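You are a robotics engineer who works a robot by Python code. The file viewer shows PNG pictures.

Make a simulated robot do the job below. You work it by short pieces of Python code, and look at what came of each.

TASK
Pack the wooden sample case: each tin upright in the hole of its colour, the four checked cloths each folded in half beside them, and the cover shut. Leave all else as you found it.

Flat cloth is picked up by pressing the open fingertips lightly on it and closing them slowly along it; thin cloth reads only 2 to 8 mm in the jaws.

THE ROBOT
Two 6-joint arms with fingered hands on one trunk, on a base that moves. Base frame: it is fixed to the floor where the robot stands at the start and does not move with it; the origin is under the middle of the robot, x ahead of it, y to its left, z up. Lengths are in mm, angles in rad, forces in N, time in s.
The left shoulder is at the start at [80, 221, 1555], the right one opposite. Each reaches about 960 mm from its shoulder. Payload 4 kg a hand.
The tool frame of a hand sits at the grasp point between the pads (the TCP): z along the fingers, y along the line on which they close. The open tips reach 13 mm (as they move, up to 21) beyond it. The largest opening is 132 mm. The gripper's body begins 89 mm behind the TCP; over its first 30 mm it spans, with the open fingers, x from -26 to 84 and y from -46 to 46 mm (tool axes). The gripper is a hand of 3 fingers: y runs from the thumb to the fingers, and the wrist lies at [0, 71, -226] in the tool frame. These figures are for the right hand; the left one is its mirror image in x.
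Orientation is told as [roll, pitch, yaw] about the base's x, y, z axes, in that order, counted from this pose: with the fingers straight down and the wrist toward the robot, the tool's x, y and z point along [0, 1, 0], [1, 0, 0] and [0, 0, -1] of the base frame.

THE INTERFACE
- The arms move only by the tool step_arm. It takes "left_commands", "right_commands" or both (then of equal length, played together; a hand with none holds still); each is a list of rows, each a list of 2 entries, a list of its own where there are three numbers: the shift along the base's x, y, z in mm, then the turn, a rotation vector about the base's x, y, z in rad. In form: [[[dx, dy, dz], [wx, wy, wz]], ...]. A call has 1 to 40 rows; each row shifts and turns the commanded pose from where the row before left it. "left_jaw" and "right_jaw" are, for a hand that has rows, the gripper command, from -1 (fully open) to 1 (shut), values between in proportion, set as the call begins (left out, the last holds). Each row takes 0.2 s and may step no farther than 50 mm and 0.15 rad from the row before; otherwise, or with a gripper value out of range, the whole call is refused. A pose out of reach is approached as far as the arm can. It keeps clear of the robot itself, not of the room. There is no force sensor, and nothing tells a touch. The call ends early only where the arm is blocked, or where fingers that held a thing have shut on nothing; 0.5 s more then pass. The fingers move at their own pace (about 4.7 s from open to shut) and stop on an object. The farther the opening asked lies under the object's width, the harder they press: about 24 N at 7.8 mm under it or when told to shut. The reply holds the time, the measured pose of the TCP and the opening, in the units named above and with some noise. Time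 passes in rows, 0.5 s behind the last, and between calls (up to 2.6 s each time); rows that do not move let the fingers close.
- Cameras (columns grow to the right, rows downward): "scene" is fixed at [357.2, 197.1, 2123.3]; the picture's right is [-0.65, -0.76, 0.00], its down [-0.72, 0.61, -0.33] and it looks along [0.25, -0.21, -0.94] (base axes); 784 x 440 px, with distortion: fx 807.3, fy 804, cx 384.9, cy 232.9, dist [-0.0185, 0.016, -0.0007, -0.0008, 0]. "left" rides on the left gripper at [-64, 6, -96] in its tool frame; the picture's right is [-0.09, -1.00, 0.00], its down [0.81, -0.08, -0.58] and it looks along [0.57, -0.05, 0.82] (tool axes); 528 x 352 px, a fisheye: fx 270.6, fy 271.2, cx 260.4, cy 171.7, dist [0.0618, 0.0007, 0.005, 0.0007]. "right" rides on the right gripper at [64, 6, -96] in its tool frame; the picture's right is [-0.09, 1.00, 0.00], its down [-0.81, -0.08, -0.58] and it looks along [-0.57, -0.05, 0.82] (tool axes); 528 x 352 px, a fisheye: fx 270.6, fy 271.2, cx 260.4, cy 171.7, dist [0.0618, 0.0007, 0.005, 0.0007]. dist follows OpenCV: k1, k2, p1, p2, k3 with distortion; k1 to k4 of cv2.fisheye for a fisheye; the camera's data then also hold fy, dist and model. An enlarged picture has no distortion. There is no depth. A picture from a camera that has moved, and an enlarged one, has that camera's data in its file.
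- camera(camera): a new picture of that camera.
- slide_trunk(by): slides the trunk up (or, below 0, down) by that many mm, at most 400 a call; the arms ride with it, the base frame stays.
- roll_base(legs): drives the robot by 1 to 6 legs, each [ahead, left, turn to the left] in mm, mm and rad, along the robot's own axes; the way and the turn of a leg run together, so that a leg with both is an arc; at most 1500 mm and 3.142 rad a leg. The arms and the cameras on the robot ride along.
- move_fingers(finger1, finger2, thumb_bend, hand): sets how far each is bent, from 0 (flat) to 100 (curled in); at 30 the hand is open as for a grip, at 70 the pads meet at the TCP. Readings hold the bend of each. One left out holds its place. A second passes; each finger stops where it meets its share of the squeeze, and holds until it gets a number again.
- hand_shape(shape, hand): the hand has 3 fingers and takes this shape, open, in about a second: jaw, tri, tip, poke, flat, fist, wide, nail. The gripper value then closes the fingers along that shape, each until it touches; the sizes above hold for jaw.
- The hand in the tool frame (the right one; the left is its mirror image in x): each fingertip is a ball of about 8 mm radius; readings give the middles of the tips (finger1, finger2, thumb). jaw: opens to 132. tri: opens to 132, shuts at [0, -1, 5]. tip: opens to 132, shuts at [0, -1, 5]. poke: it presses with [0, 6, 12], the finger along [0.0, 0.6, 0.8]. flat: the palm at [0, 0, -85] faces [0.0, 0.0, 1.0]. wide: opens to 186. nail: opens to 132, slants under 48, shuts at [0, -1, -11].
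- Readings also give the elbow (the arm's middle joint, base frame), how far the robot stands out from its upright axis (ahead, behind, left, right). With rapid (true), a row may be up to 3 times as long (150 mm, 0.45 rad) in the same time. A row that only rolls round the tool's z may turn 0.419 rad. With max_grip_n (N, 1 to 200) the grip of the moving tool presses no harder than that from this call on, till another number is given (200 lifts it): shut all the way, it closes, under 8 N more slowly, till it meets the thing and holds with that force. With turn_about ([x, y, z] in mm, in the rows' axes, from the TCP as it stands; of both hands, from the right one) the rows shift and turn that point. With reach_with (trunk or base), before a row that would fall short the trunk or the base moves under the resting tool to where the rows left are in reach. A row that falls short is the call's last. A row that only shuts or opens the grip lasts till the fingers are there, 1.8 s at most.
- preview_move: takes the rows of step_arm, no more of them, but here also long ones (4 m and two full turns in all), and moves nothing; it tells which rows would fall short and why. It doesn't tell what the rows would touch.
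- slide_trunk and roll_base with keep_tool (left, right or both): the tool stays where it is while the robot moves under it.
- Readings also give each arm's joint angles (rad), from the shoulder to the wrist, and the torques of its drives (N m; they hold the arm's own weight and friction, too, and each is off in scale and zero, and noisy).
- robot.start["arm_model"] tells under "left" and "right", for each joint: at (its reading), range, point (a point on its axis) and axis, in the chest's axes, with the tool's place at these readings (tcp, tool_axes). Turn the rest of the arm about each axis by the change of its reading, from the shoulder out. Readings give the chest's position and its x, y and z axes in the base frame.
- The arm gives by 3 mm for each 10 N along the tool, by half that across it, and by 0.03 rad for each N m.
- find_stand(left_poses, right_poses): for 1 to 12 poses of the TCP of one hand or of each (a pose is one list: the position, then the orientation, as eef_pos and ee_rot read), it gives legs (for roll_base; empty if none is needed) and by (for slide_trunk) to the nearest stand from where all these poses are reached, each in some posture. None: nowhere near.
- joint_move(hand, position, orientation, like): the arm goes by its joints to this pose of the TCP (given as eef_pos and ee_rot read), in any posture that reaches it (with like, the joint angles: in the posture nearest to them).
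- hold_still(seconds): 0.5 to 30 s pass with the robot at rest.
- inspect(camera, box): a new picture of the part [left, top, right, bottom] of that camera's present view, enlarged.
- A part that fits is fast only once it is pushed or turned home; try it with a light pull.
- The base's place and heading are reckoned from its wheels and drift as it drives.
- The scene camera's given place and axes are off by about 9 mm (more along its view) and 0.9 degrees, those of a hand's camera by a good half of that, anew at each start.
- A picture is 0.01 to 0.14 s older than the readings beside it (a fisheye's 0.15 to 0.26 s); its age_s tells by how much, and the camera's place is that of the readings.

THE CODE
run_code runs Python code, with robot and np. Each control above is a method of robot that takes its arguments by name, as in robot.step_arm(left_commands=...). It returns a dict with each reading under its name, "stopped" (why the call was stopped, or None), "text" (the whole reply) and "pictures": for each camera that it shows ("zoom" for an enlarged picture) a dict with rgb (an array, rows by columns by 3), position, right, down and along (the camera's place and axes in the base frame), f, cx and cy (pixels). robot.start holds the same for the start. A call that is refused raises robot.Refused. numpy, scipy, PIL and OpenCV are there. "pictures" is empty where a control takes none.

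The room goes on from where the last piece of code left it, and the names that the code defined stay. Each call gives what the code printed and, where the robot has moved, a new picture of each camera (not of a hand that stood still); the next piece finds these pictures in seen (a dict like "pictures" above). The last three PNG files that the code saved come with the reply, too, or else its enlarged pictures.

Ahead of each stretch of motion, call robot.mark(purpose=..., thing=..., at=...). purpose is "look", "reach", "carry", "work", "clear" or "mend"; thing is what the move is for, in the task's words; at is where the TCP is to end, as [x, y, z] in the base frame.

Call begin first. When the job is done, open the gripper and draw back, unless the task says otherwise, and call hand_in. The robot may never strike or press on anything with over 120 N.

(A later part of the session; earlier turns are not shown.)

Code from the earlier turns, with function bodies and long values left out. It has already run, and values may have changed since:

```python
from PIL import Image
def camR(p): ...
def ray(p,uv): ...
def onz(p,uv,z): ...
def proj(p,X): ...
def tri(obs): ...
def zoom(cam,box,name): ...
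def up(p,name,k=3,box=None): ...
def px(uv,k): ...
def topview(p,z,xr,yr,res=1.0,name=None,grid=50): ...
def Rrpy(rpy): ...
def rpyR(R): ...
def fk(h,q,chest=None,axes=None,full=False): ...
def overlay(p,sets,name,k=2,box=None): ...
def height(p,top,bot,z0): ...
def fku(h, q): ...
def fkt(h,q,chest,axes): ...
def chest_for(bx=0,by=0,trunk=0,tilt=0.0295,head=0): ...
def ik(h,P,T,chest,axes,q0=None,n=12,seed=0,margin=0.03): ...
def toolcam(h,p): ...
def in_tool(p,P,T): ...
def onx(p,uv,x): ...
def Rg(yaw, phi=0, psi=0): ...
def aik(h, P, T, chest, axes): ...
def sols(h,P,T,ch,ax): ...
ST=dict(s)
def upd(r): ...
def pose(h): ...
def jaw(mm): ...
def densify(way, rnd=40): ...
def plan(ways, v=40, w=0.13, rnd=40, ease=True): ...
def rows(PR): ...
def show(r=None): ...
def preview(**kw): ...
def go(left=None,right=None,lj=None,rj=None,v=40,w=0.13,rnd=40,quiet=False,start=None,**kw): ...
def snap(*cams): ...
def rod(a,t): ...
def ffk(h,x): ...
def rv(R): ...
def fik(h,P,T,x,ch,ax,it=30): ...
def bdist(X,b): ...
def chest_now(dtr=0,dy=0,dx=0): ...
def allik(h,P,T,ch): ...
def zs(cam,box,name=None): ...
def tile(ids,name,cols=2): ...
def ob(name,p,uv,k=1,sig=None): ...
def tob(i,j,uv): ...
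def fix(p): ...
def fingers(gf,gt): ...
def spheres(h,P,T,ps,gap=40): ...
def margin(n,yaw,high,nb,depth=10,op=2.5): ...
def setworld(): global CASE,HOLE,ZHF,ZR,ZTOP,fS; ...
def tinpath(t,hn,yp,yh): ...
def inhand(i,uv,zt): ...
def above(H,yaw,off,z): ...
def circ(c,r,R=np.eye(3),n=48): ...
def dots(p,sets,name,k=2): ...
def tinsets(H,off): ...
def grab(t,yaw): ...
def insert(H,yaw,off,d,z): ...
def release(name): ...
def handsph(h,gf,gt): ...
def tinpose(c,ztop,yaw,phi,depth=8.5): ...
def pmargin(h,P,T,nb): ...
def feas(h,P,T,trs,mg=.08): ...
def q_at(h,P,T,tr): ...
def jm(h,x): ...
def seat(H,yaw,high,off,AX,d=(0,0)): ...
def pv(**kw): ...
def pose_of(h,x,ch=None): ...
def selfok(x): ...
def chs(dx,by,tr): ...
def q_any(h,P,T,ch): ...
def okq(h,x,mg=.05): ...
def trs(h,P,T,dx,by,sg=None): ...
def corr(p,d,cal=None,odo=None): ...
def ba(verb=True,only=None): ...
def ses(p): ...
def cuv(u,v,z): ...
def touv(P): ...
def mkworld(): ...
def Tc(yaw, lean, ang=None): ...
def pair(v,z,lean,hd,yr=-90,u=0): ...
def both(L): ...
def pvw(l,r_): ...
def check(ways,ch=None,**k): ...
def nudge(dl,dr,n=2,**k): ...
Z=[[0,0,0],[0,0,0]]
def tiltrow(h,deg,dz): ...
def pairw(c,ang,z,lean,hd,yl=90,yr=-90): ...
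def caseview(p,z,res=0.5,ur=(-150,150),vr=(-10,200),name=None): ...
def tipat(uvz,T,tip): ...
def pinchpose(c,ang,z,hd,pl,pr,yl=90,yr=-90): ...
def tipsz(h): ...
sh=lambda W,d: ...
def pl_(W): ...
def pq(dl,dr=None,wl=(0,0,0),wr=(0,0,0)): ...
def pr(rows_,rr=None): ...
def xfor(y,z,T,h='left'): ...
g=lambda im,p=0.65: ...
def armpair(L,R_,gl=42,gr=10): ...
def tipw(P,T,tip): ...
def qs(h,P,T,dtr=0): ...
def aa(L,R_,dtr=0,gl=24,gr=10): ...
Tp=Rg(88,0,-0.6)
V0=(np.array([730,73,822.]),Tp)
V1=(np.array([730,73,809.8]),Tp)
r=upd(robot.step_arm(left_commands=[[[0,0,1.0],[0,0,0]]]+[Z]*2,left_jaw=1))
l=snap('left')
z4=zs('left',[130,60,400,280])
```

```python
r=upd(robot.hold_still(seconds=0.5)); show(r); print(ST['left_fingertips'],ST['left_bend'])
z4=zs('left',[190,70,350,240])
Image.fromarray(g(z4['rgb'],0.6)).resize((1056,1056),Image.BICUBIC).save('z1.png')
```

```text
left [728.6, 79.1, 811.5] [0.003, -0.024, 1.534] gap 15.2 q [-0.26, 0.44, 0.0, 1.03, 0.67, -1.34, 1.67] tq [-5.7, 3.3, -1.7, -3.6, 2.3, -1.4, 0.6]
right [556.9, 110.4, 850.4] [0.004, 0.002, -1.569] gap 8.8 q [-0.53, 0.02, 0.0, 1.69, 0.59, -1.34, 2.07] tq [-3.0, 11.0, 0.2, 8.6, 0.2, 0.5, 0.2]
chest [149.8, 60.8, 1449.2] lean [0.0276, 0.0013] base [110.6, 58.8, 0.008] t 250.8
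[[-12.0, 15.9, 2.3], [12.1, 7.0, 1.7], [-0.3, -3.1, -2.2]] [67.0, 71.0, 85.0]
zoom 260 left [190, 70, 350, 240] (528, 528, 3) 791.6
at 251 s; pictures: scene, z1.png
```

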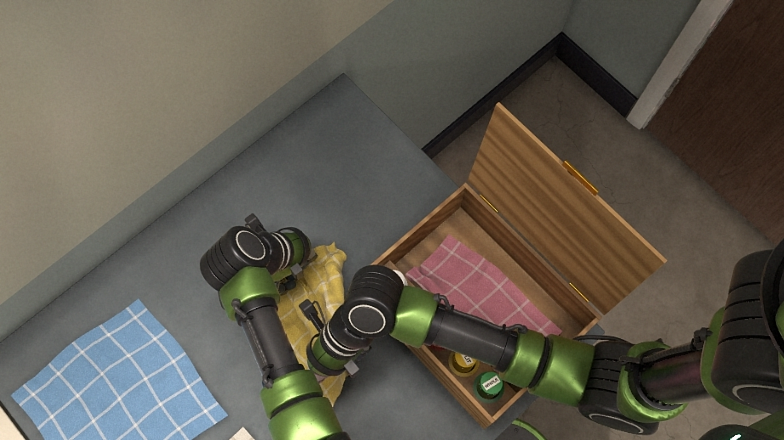

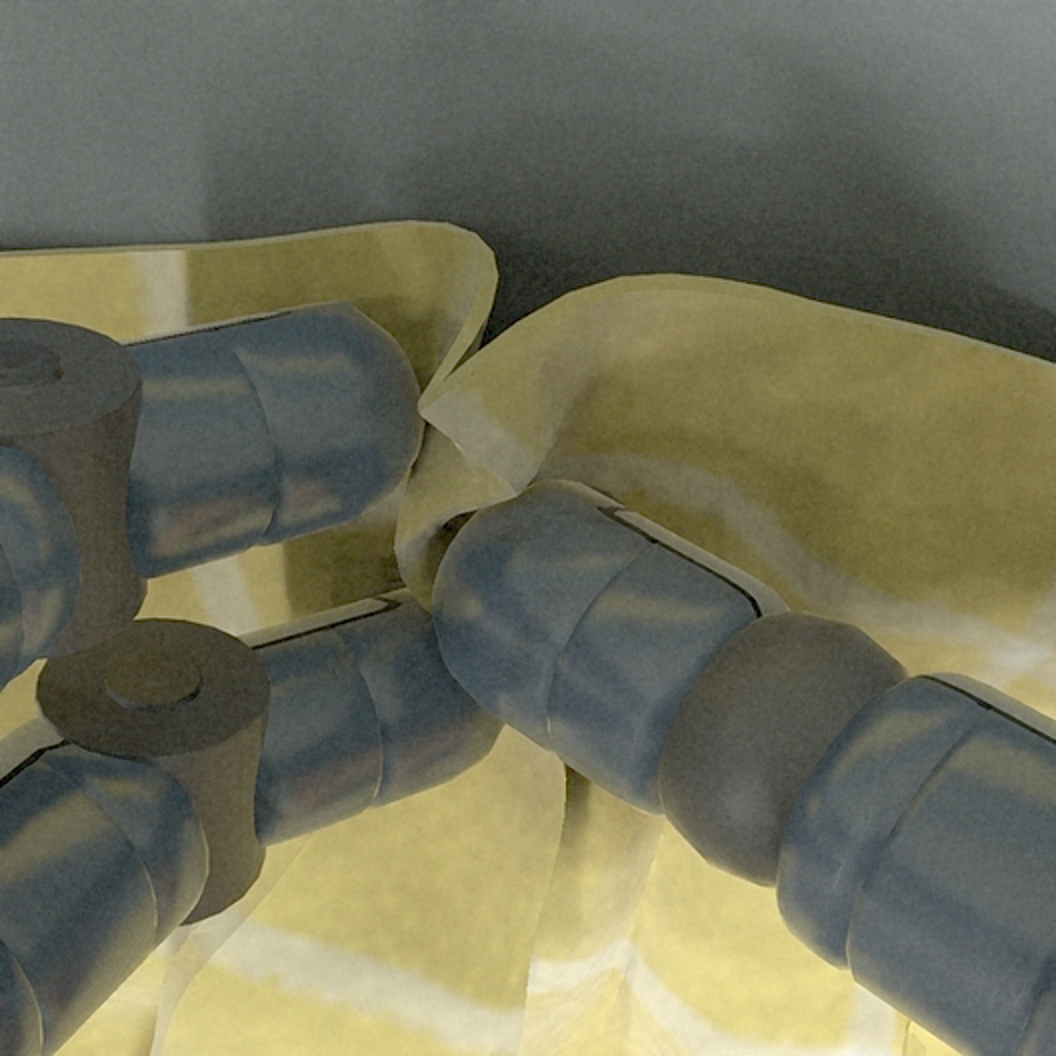

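```python
V0=(np.array([729,76,821.]),Rg(88,0,-0.6))
r=go(left=[V0],v=6,start={'left':(np.array([730,73,810.8]),Rg(88,0,-0.6))},quiet=True)
r=upd(robot.step_arm(left_commands=[Z]*2,left_jaw=jaw(50))); show(r)
l=snap('left')
z4=zs('left',[150,60,400,260])
Image.fromarray(g(z4['rgb'],0.65)).resize((1056,1056),Image.BICUBIC).save('z1.png')
topview(fix(l),808,(620,790),(-30,180),res=0.25,name='t.png',grid=25)
print(np.array(ST['left_fingertips'])@pose('left')[1].T+pose('left')[0])
```

```text
left [730.0, 76.3, 821.4] [-0.002, -0.005, 1.534] gap 50.2 q [-0.26, 0.43, 0.0, 1.08, 0.68, -1.36, 1.68] tq [0.6, 17.6, -1.6, 5.3, 0.8, 0.0, -0.1]
right [557.3, 109.4, 850.4] [0.002, 0.003, -1.569] gap 8.8 q [-0.53, 0.02, 0.0, 1.7, 0.59, -1.34, 2.07] tq [-2.1, 11.7, -0.2, 7.4, 0.0, 0.7, 0.1]
chest [151.8, 59.2, 1449.0] lean [0.0292, 0.0001] base [110.6, 58.8, 0.008] t 254.1
pic 261 left
zoom 262 left [150, 60, 400, 260] (528, 528, 3) 509.9
[[743.31 108.76 816.09]
 [719.92 109.52 816.94]
 [728.65  42.05 817.13]]
at 254 s; pictures: scene, left, z1.png, t.png
```

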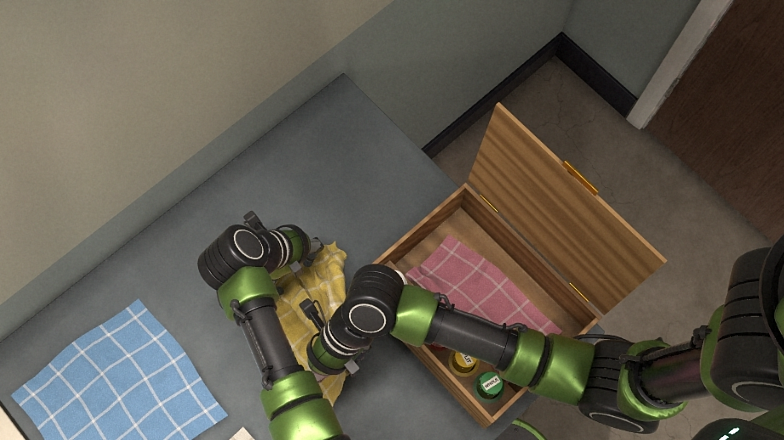

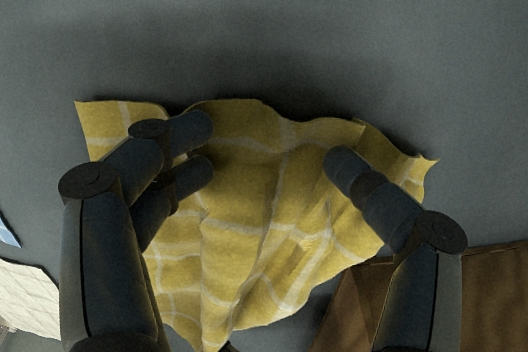

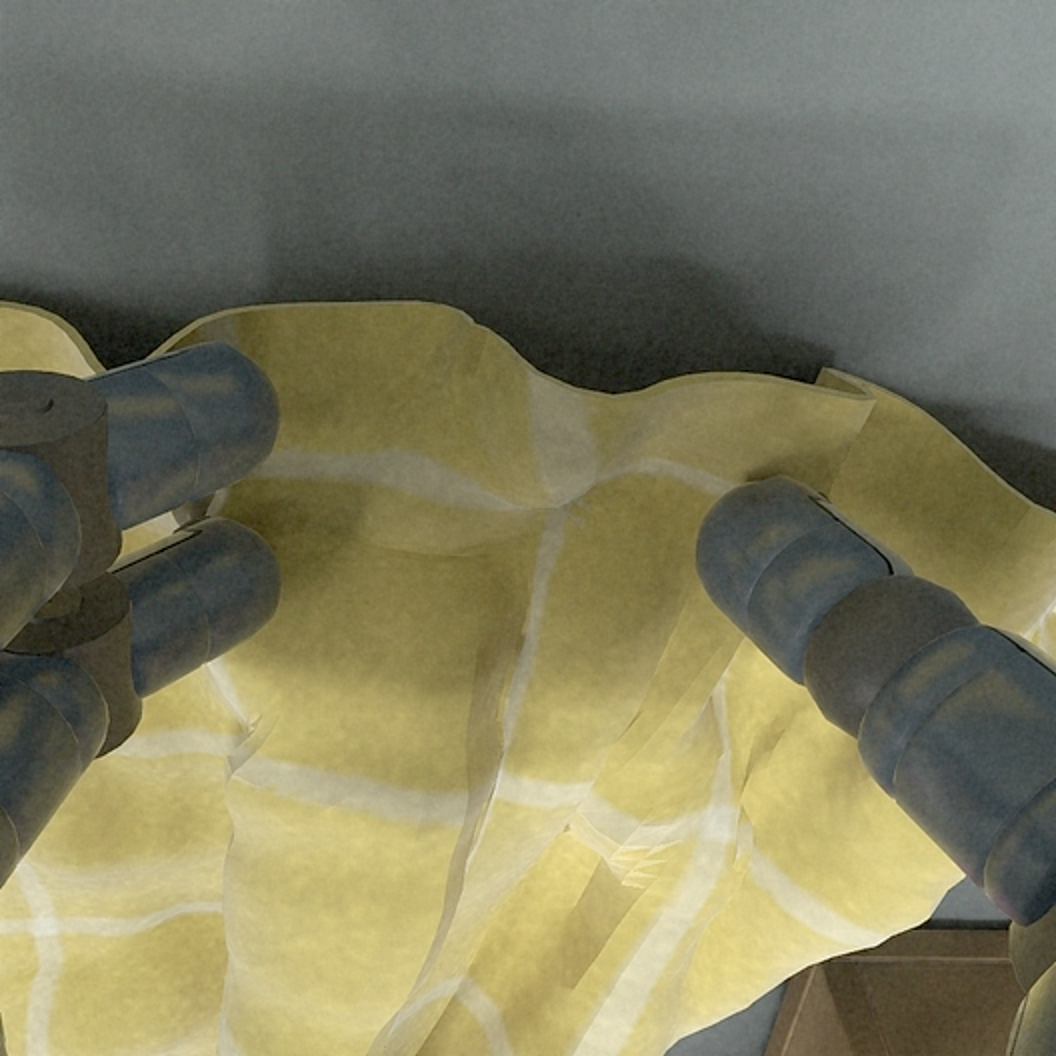

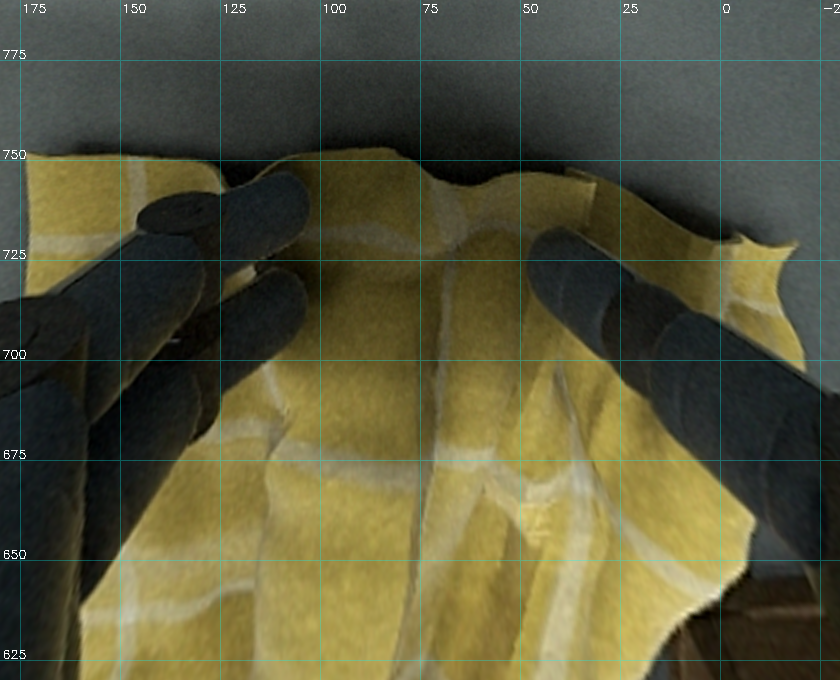

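```python
Tp=Rg(88,0,-1.2)
V1=(np.array([730,69,812.3]),Tp)
r=go(left=[(np.array([730,75,830.]),Tp),(np.array([730,69,828.]),Tp),V1],v=6,rnd=3)
print(np.array(ST['left_fingertips'])@pose('left')[1].T+pose('left')[0])
l=snap('left'); topview(fix(l),806,(620,790),(-30,180),res=0.25,name='t.png',grid=25)
```

```text
left [729.9, 68.5, 814.8] [0.009, -0.017, 1.539] gap 50.4 q [-0.28, 0.45, 0.0, 1.02, 0.67, -1.33, 1.69] tq [1.0, 9.0, -1.4, -1.0, -0.4, -1.1, 0.1]
right [556.9, 109.4, 850.4] [0.004, 0.003, -1.569] gap 8.8 q [-0.53, 0.02, 0.0, 1.7, 0.59, -1.33, 2.07] tq [-3.3, 11.2, 0.7, 6.9, 0.3, 0.5, 0.2]
chest [150.7, 59.1, 1449.3] lean [0.0283, 0.0001] base [110.6, 58.8, 0.008] t 255.8
 err left [-0.1 -0.5  2.5] [-0.004, 0.009, 0.003] rows 6
[[742.99 101.09 809.75]
 [719.61 101.72 810.86]
 [728.68  34.3  810.12]]
pic 263 left
at 256 s; pictures: scene, left, t.png
```

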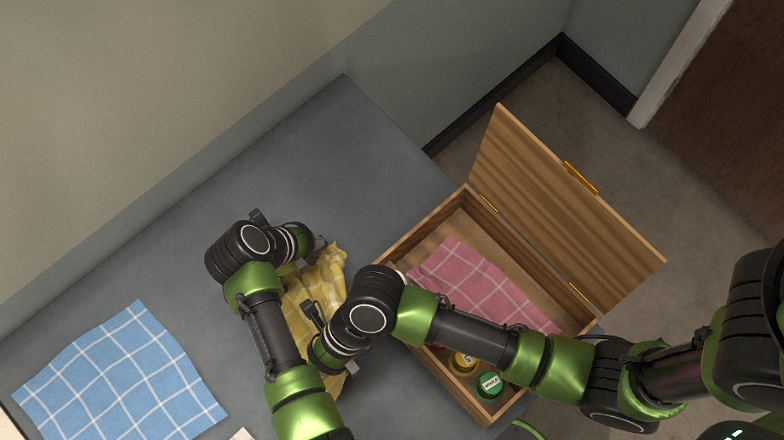

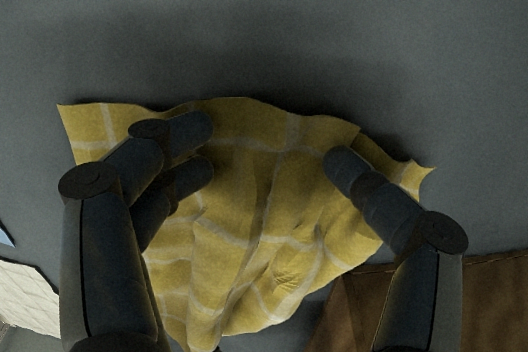

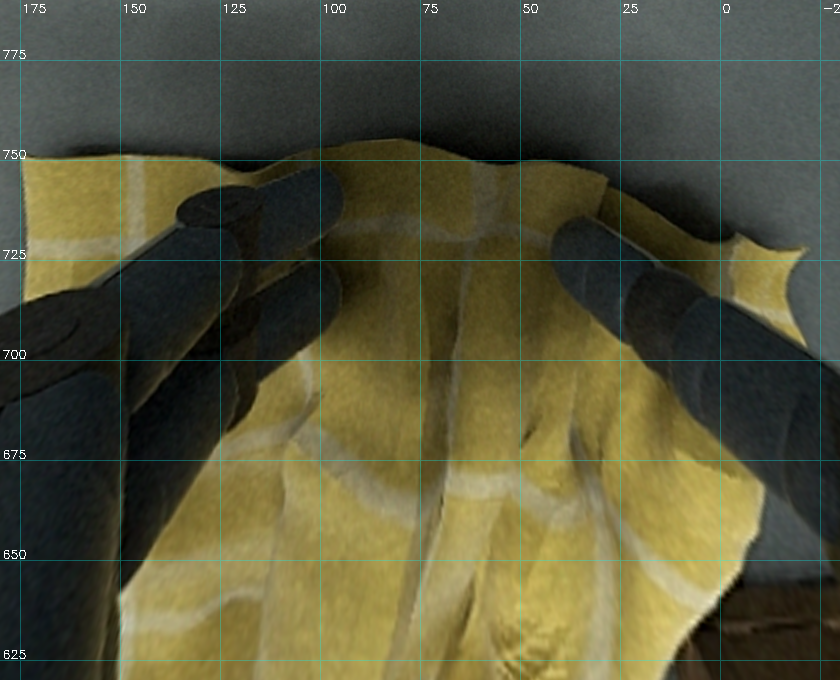

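```python
r=upd(robot.step_arm(left_commands=[[[0,0,1.0],[0,0,0]]]+[Z]*5,left_jaw=1)); show(r); print(ST['left_fingertips'],ST['left_bend'])
l=snap('left')
z4=zs('left',[130,60,400,280])
Image.fromarray(g(z4['rgb'],0.65)).resize((1056,1056),Image.BICUBIC).save('z1.png')
```

```text
left [729.5, 69.6, 815.0] [0.005, -0.019, 1.536] gap 37.2 q [-0.28, 0.45, 0.0, 1.03, 0.67, -1.33, 1.69] tq [-1.0, 10.5, -1.6, 0.8, 0.4, -0.9, 0.2]
right [557.1, 109.5, 850.4] [0.002, 0.003, -1.569] gap 8.8 q [-0.53, 0.02, 0.0, 1.7, 0.59, -1.34, 2.07] tq [-3.4, 11.4, 0.7, 7.9, 0.1, 0.6, 0.1]
chest [151.0, 59.4, 1449.1] lean [0.0285, 0.0003] base [110.6, 58.8, 0.008] t 257.6
[[-12.0, 27.0, 5.3], [11.4, 11.4, 4.8], [0.3, -34.9, 4.8]] [59.0, 68.0, 54.0]
pic 264 left
zoom 265 left [130, 60, 400, 280] (528, 528, 3) 468.2
at 258 s; pictures: scene, left, z1.png
```

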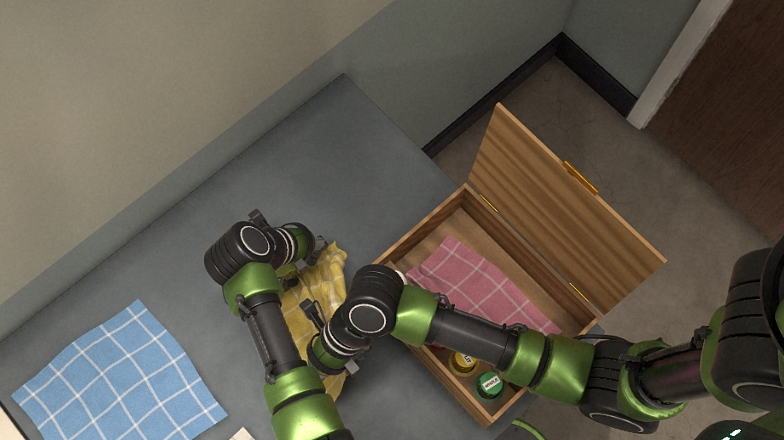

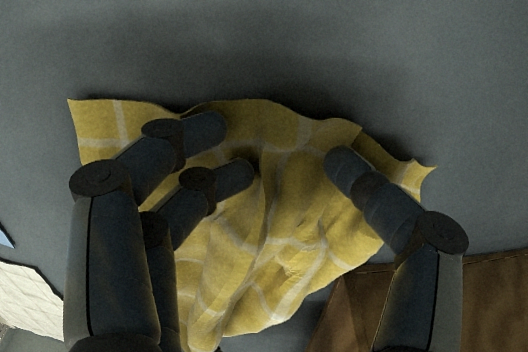

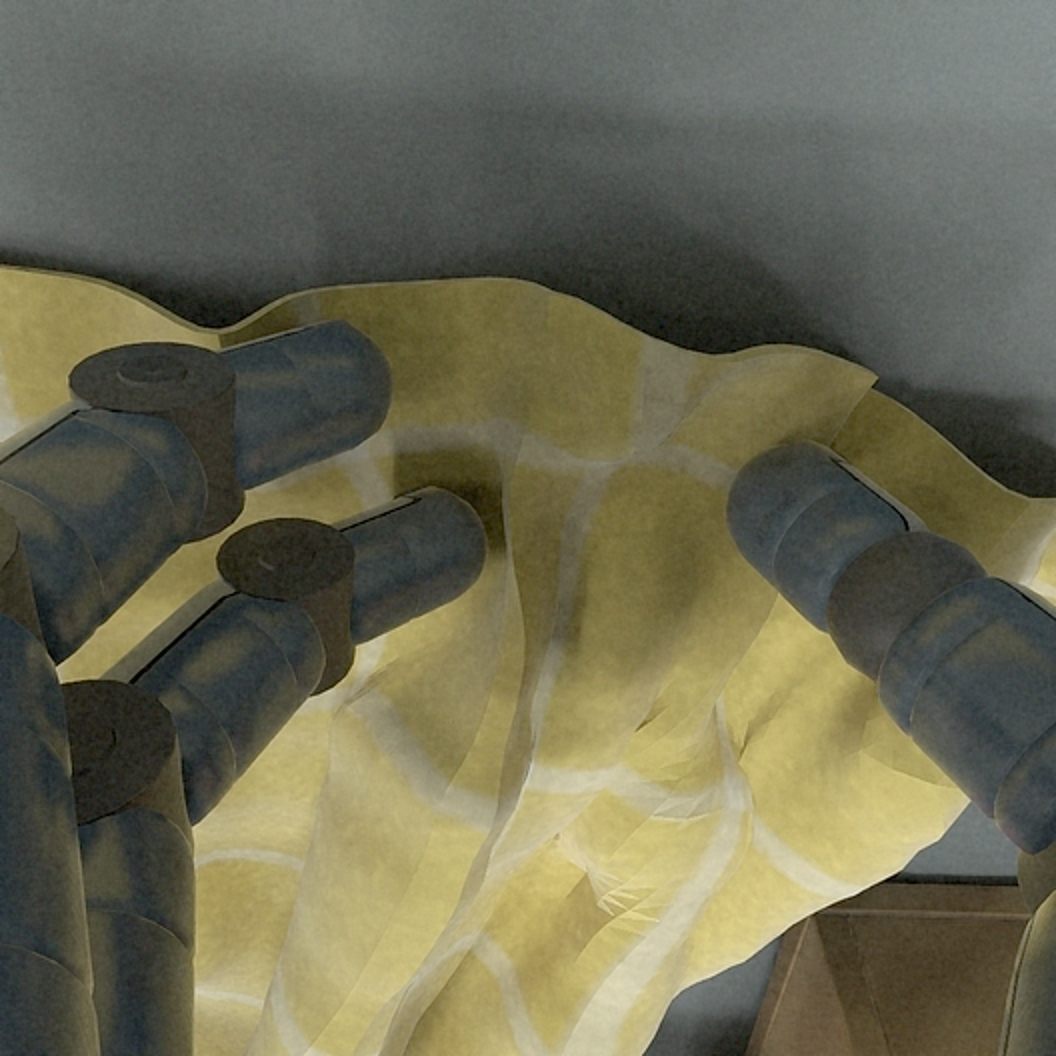

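```python
r=upd(robot.hold_still(seconds=1.0)); show(r); print(ST['left_fingertips'],ST['left_bend'])
z4=zs('left',[130,60,400,280])
Image.fromarray(g(z4['rgb'],0.65)).resize((1056,1056),Image.BICUBIC).save('z1.png')
```

```text
left [728.4, 69.4, 813.2] [0.005, -0.026, 1.531] gap 13.8 q [-0.28, 0.45, 0.0, 1.03, 0.66, -1.33, 1.69] tq [0.7, 17.6, -1.6, 5.2, 0.5, 0.2, -0.2]
right [556.9, 109.5, 850.6] [0.002, 0.003, -1.569] gap 8.8 q [-0.53, 0.02, 0.0, 1.7, 0.59, -1.34, 2.07] tq [-2.8, 10.9, 0.2, 6.8, 0.2, 0.6, 0.1]
chest [151.3, 59.3, 1449.0] lean [0.0288, 0.0002] base [110.5, 58.8, 0.008] t 258.6
[[-12.4, 3.2, -1.1], [11.6, -3.0, 2.4], [0.5, -13.8, 0.4]] [74.0, 75.0, 63.0]
zoom 266 left [130, 60, 400, 280] (528, 528, 3) 468.2
at 259 s; pictures: scene, left, z1.png
```

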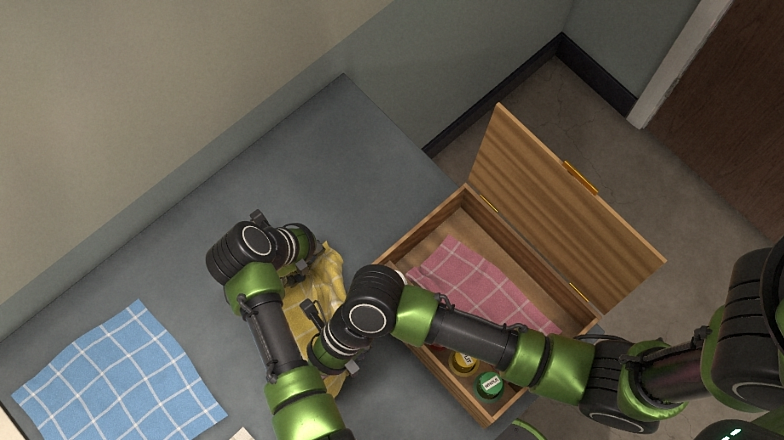

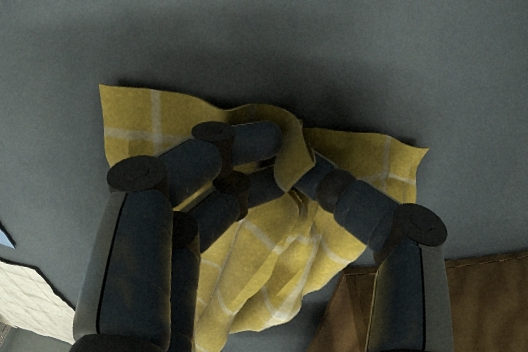

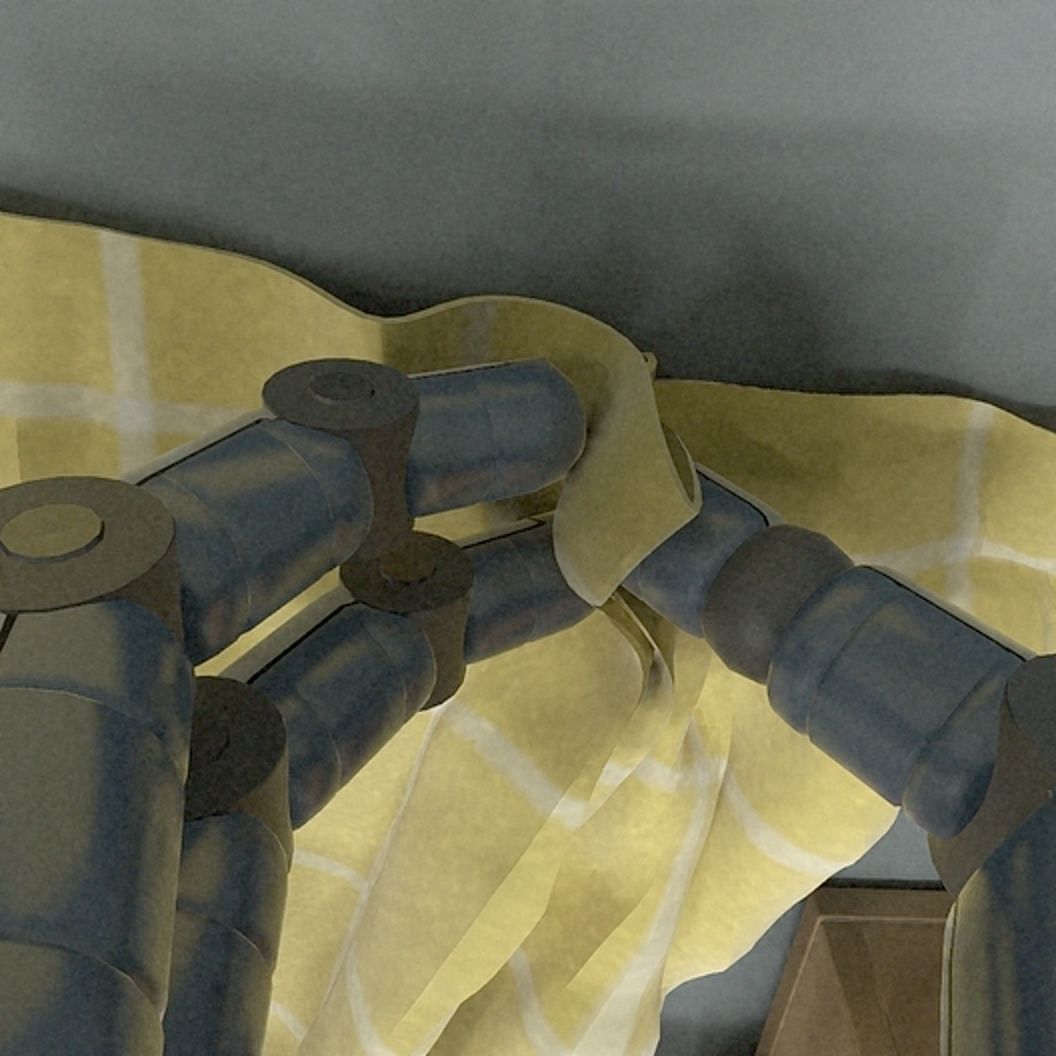

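```python
l=snap('left'); print([onz(fix(l),uv,806).round(0) for uv in [(100,85),(428,150)]])
robot.mark(purpose='carry',thing='yellow checked cloth',at=[float(x) for x in cuv(94,104,846)])
Lw=[(np.array([731,72,822.]),Rg(88,0,-0.5)),(np.array([738,84,858.]),Rg(86))]
Rw=[pose('right'),(np.array([554,106,862.]),Rg(-94))]
print(pvw(Lw,Rw))
r=go(left=Lw,right=Rw,v=8,rnd=5)
print(ST['left_fingertips'],ST['left_bend'])
s,l,r=snap('scene','left','right')
Image.fromarray(g(np.hstack([l['rgb'],r['rgb']]),0.8)).resize((1584,528)).save('h.png')
```

```text
pic 267 left
[array([759., 146., 806.]), array([736., -10., 806.])]
every row is in reach
left [738.7, 83.7, 857.6] [0.004, 0.004, 1.505] gap 8.7 q [-0.24, 0.44, 0.0, 1.16, 0.69, -1.47, 1.71] tq [0.9, 18.3, -1.4, 5.5, 0.9, 0.0, -0.1]
right [554.4, 106.0, 861.4] [-0.002, 0.0, -1.641] gap 8.8 q [-0.54, 0.0, 0.0, 1.75, 0.56, -1.33, 2.15] tq [-2.6, 11.8, 0.4, 7.4, 0.2, 0.6, 0.3]
chest [151.9, 59.3, 1449.0] lean [0.0292, 0.0002] base [110.6, 58.8, 0.008] t 260.8
 err left [ 0.7 -0.3 -0.4] [-0.004, 0.004, 0.004] rows 8
 err right [ 0.4  0.  -0.6] [0.0, 0.002, -0.0] rows 8
[[-12.3, 1.2, 0.0], [11.9, -2.5, 3.9], [0.0, -12.7, 0.8]] [74.0, 74.0, 65.0]
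pic 268 scene
pic 269 left
pic 270 right
at 261 s; pictures: scene, right, left, h.png
```

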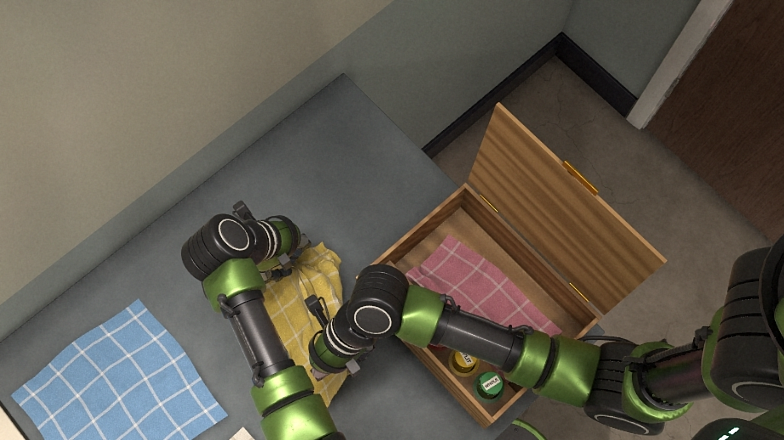

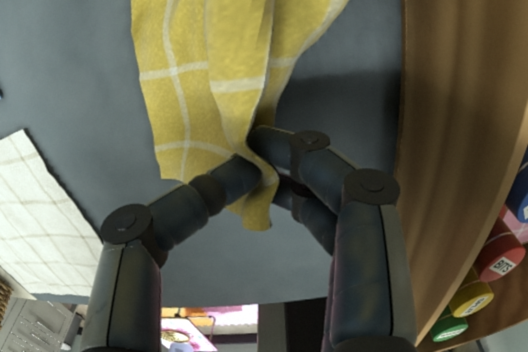

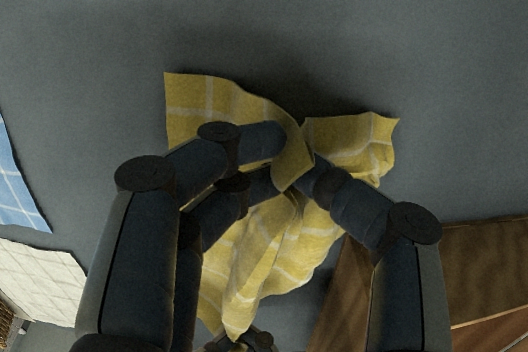

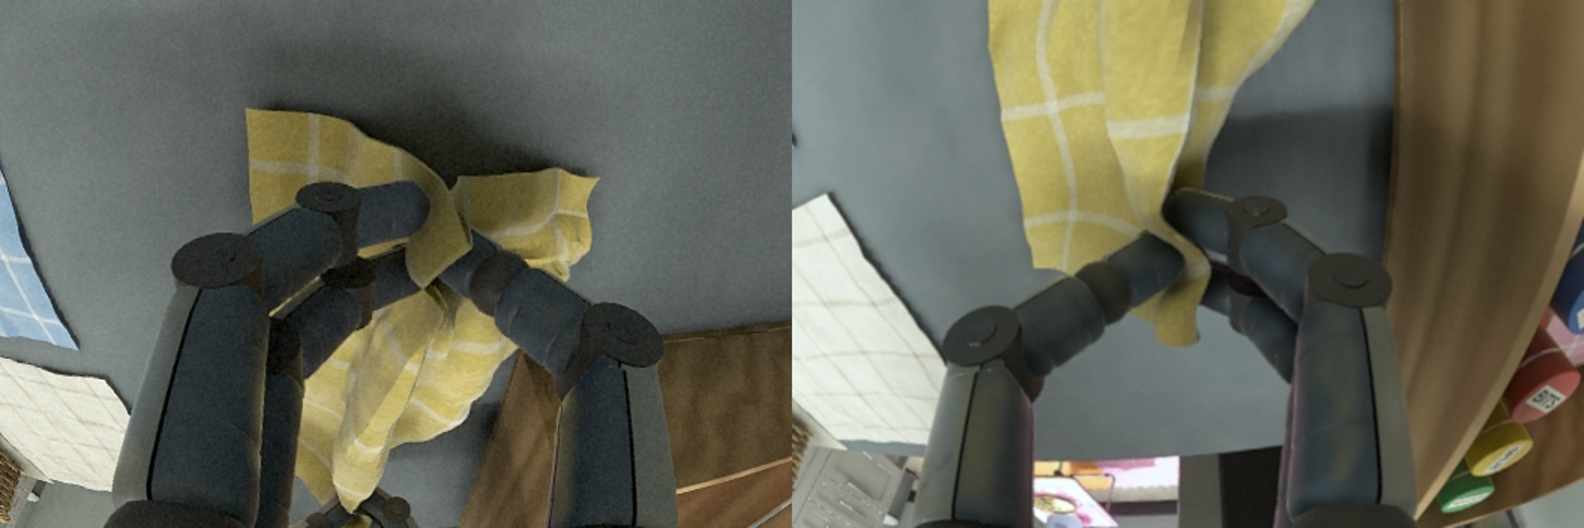

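```python
r=upd(robot.slide_trunk(by=80)); show(r)
s,l,r=snap('scene','left','right')
Image.fromarray(g(np.hstack([l['rgb'],r['rgb']]),0.8)).resize((1584,528)).save('h.png')
z4=zs('left',[170,50,390,352])
Image.fromarray(g(z4['rgb'],0.65)).resize((1056,1056),Image.BICUBIC).save('z1.png')
z3=zs('scene',[220,230,360,420],'z3.png')
```

```text
left [739.7, 83.6, 937.5] [0.002, 0.002, 1.506] gap 8.7 q [-0.24, 0.44, 0.0, 1.17, 0.69, -1.47, 1.71] tq [1.1, 18.6, -1.3, 5.2, 0.8, 0.1, -0.1]
right [554.8, 105.9, 940.8] [-0.003, 0.0, -1.641] gap 8.8 q [-0.54, -0.0, 0.0, 1.75, 0.56, -1.32, 2.15] tq [-3.1, 10.3, 0.9, 8.5, 0.2, 0.6, 0.2]
chest [154.4, 59.3, 1529.6] lean [0.0293, 0.0002] base [110.6, 58.8, 0.008] t 262.5
pic 271 scene
pic 272 left
pic 273 right
zoom 274 left [170, 50, 390, 352] (528, 528, 3) 398.7
zoom 275 scene [220, 230, 360, 420] (443, 784, 3) 1872.9
at 264 s; pictures: scene, right, left, h.png, z1.png, z3.png
```

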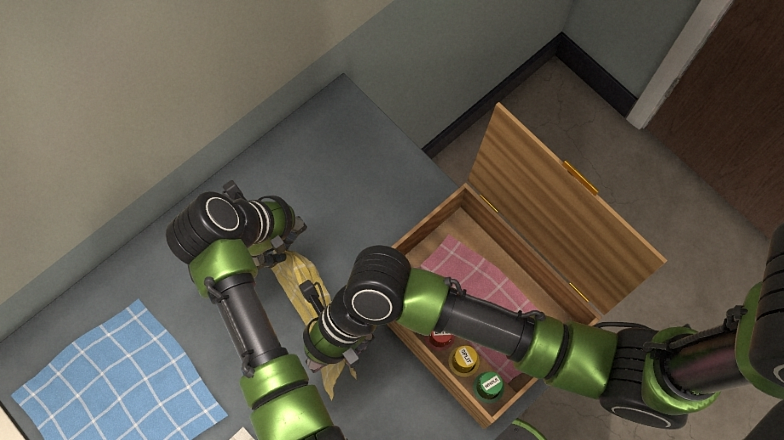

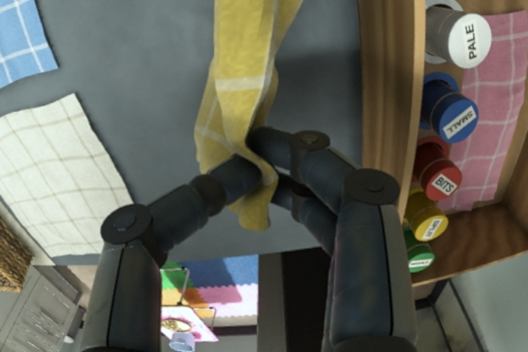

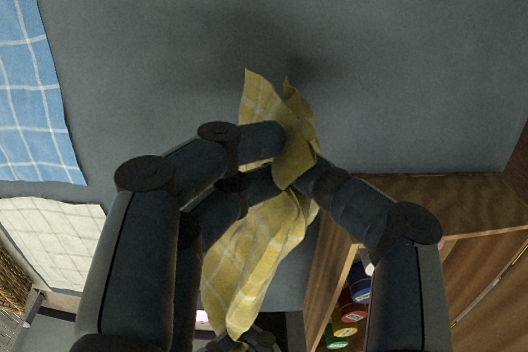

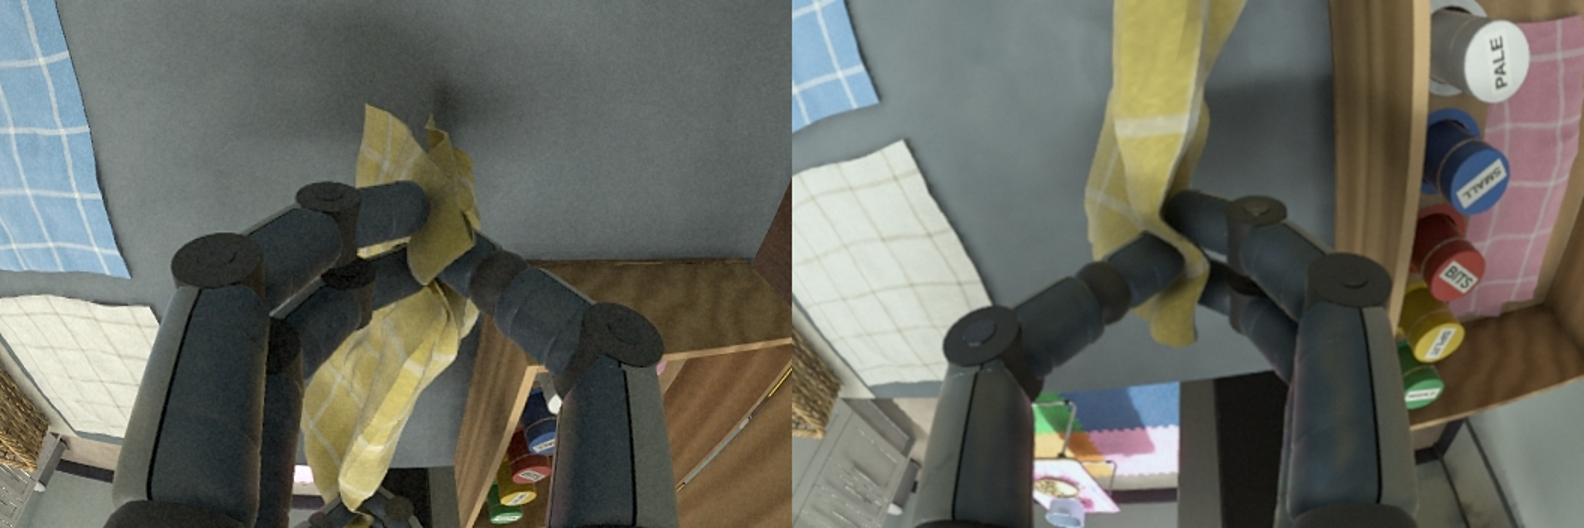

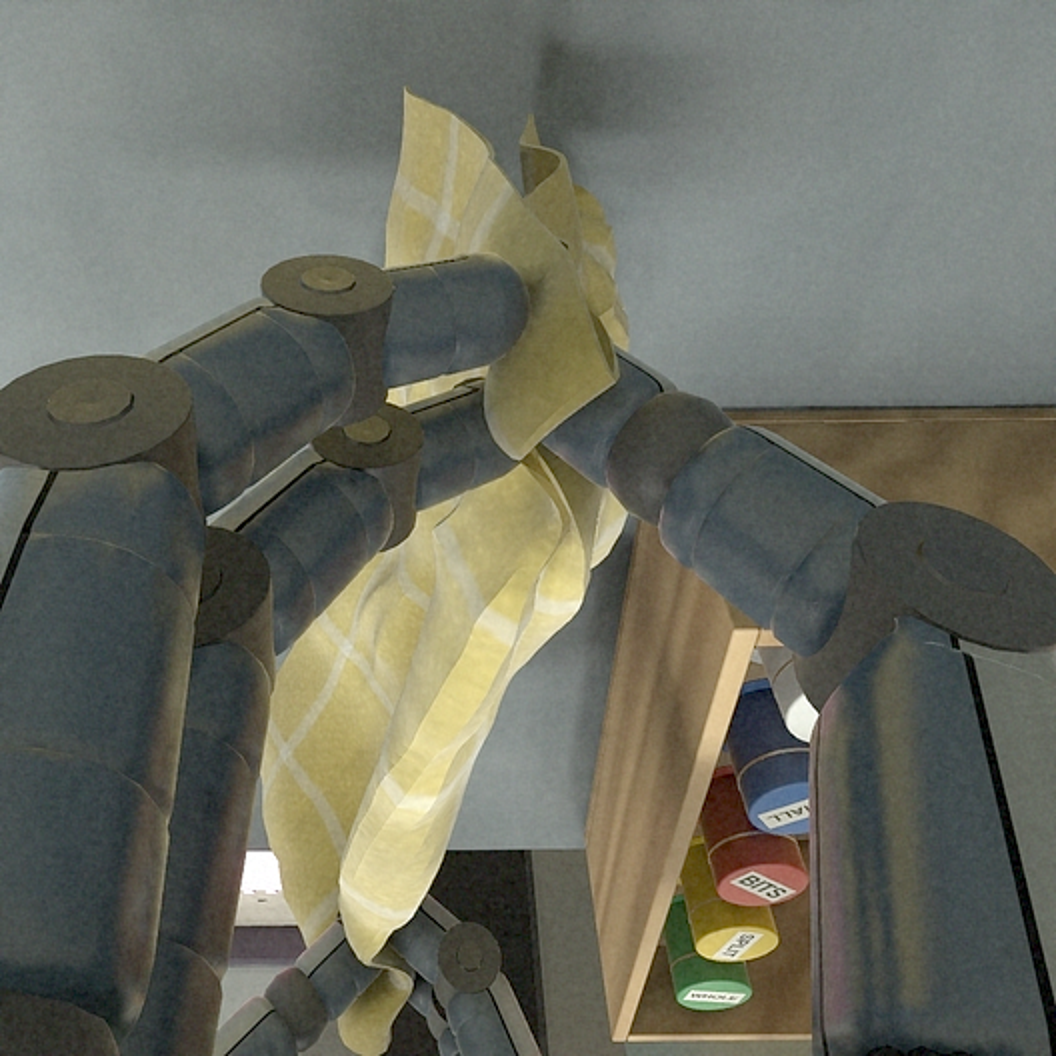

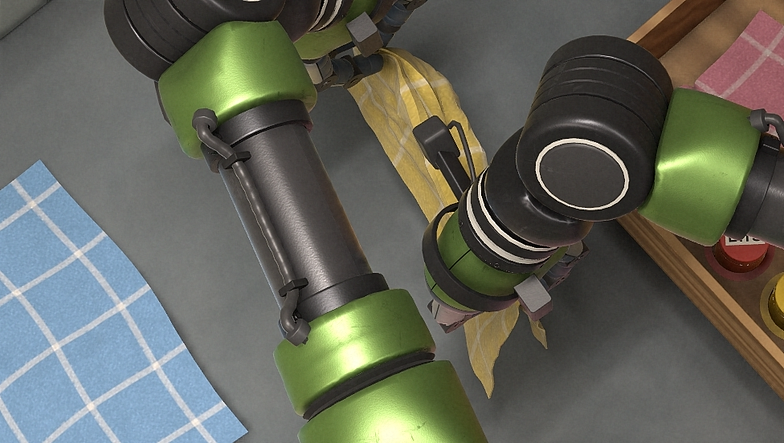

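```python
hd=95.
W=[pairw((643,92),-4,1015,0,94),pair(190,1036,0,hd,u=60),pair(95,1030,10,hd,u=8),pair(36,985,24,hd,u=4),pair(20,938,26,hd,u=4)]
l_,r_=both(W)
check({'left':[pose('left')]+l_,'right':[pose('right')]+r_},gap=10)
t=pvw(l_,r_); print(t)
```

```text
left n 13 ikerr 0.1 margin(j,row) (0.38, 5, 3) step 0.16 end [-0.72, 0.31, 1.2, 1.07, -0.85, 1.84] {'wallF': (36, 19, 13), 'wallR': (32, 48, 13), 'lid': (4, 58, 13)}
right n 13 ikerr 0.0 margin(j,row) (0.13, 3, 9) step 0.14 end [0.08, -0.55, 2.2, 0.25, -1.65, 1.47] {'wallR': (32, 18, 13), 'lid': (5, 29, 13)}
arm-arm 42 at row 2
every row is in reach
at 264 s; pictures: scene
```

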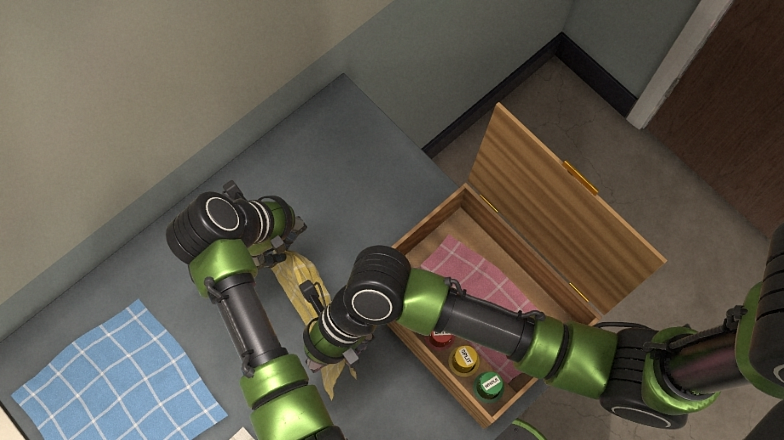

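```python
W[-1]=pair(22,936,26,hd,u=4); l_,r_=both(W)
r=go(left=l_,right=r_,v=24,w=0.1,rnd=35)
s,l,r=snap('scene','left','right')
Image.fromarray(g(np.hstack([l['rgb'],r['rgb']]),0.8)).resize((1584,528)).save('h.png')
z3=zs('scene',[420,170,620,380],'z3.png')
```

```text
left [595.7, -201.7, 937.1] [-0.005, 0.456, 1.609] gap 8.5 q [-0.72, 0.3, 0.0, 1.2, 1.07, -0.85, 1.82] tq [1.3, 16.5, -1.7, 6.4, 0.9, 0.4, -0.1]
right [405.7, -209.1, 936.7] [0.003, -0.456, -1.539] gap 8.8 q [0.06, -0.55, 0.0, 2.19, 0.24, -1.64, 1.49] tq [-2.6, 0.3, 0.4, 6.5, -0.2, 0.2, 0.2]
chest [152.5, 57.9, 1529.6] lean [0.028, -0.0007] base [110.6, 58.8, 0.008] t 269.2
 err left [ 0.  -0.8  1.1] [-0.002, -0.005, -0.001] rows 21
 err right [-0.1 -0.3  0.7] [-0.002, -0.003, -0.008] rows 21
pic 276 scene
pic 277 left
pic 278 right
zoom 279 scene [420, 170, 620, 380] (443, 784, 3) 1693.6
at 269 s; pictures: scene, right, left, h.png, z3.png
```

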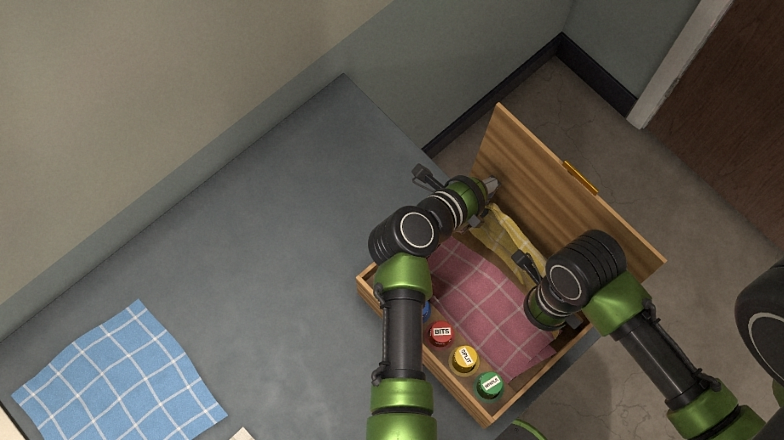

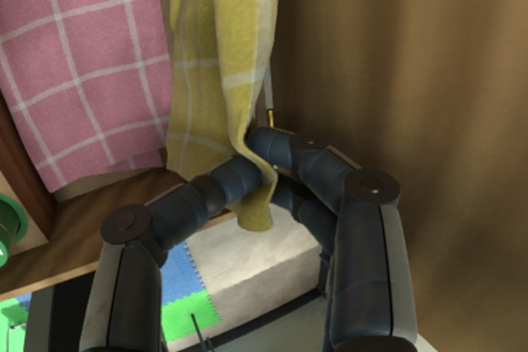

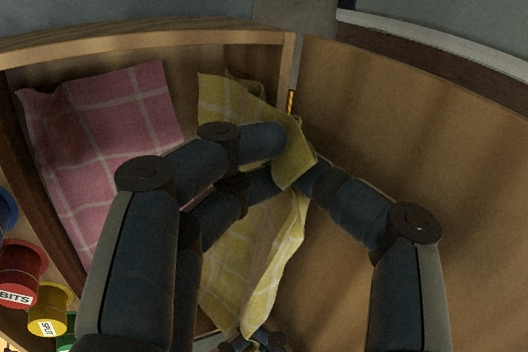

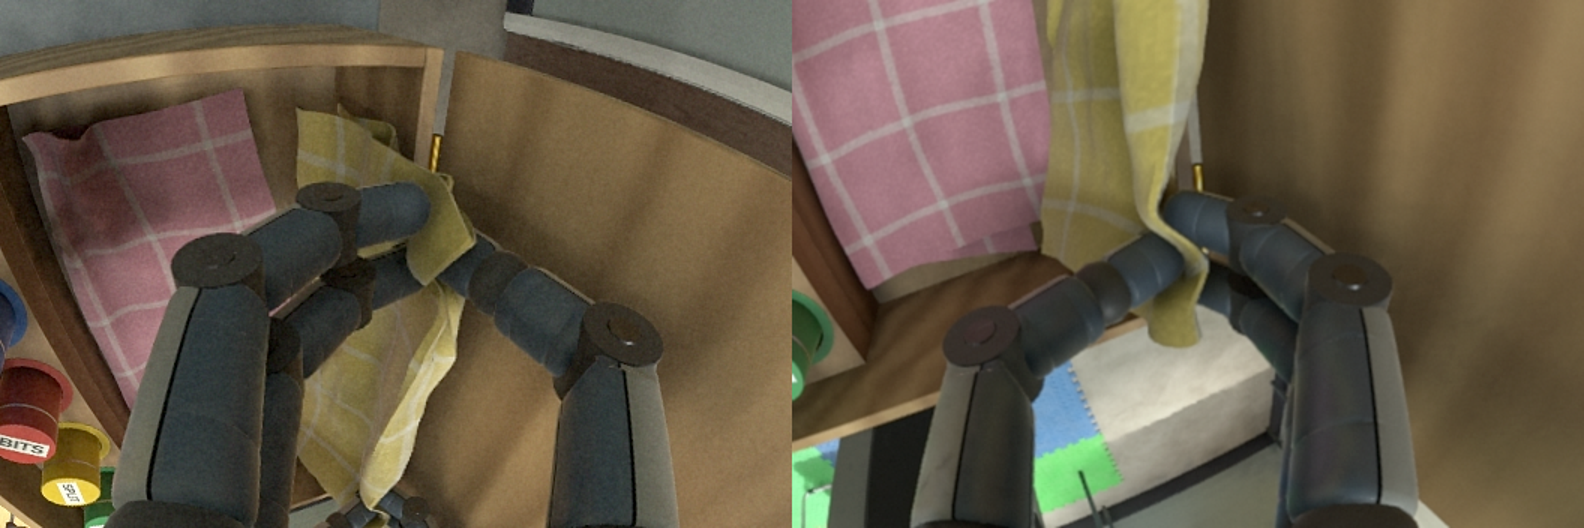

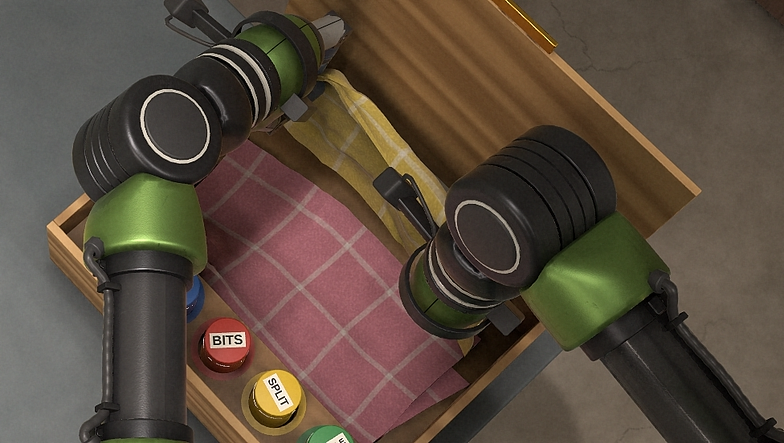

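```python
W=[pair(22,924,26,hd,u=4),pair(42,895,20,hd,u=4),pair(66,871,13,hd,u=4),pair(103,843,1,hd,u=4)]
l_,r_=both(W)
check({'left':[pose('left')]+l_,'right':[pose('right')]+r_},gap=10)
t=pvw(l_,r_); print(t)
if t.startswith('every'): r=go(left=l_,right=r_,v=14,rnd=15)
s,l,r=snap('scene','left','right')
Image.fromarray(g(np.hstack([l['rgb'],r['rgb']]),0.7)).resize((1584,528)).save('h.png')
z3=zs('scene',[400,180,600,400],'z3.png')
```

```text
left n 5 ikerr 0.0 margin(j,row) (0.96, 3, 5) step 0.14 end [-0.72, 0.36, 0.99, 0.63, -0.9, 2.03] {'wallF': (23, 41, 5), 'wallR': (15, 53, 2), 'lid': (5, 58, 0), 'table': (27, 18, 5), 'rack': (12, 34, 5), 'tins': (11, 39, 5)}
right n 5 ikerr 0.0 margin(j,row) (0.41, 5, 1) step 0.12 end [0.18, -0.48, 1.86, 0.67, -1.53, 1.27] {'wallN': (31, 39, 5), 'wallR': (15, 28, 2), 'lid': (7, 28, 0), 'table': (27, 48, 5), 'rack': (10, 56, 5), 'tins': (7, 58, 5)}
arm-arm 66 at row 0
every row is in reach
left [592.2, -120.3, 842.9] [-0.005, 0.016, 1.614] gap 8.5 q [-0.73, 0.36, 0.0, 0.99, 0.62, -0.89, 2.04] tq [0.7, 16.9, -1.3, 6.1, 0.5, 0.3, -0.1]
right [401.9, -126.8, 842.6] [0.003, -0.023, -1.527] gap 8.8 q [0.17, -0.49, 0.0, 1.86, 0.66, -1.52, 1.27] tq [-2.0, 0.2, 0.6, 6.8, 0.4, -0.1, 0.2]
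chest [152.5, 58.0, 1529.6] lean [0.028, -0.0007] base [110.6, 58.8, 0.008] t 271.9
 err left [-0.1 -0.3 -0.1] [0.002, -0.005, 0.002] rows 11
 err right [-0.6  1.  -0.4] [-0.005, -0.003, 0.002] rows 11
pic 280 scene
pic 281 left
pic 282 right
zoom 283 scene [400, 180, 600, 400] (443, 784, 3) 1616.5
at 272 s; pictures: scene, right, left, h.png, z3.png
```

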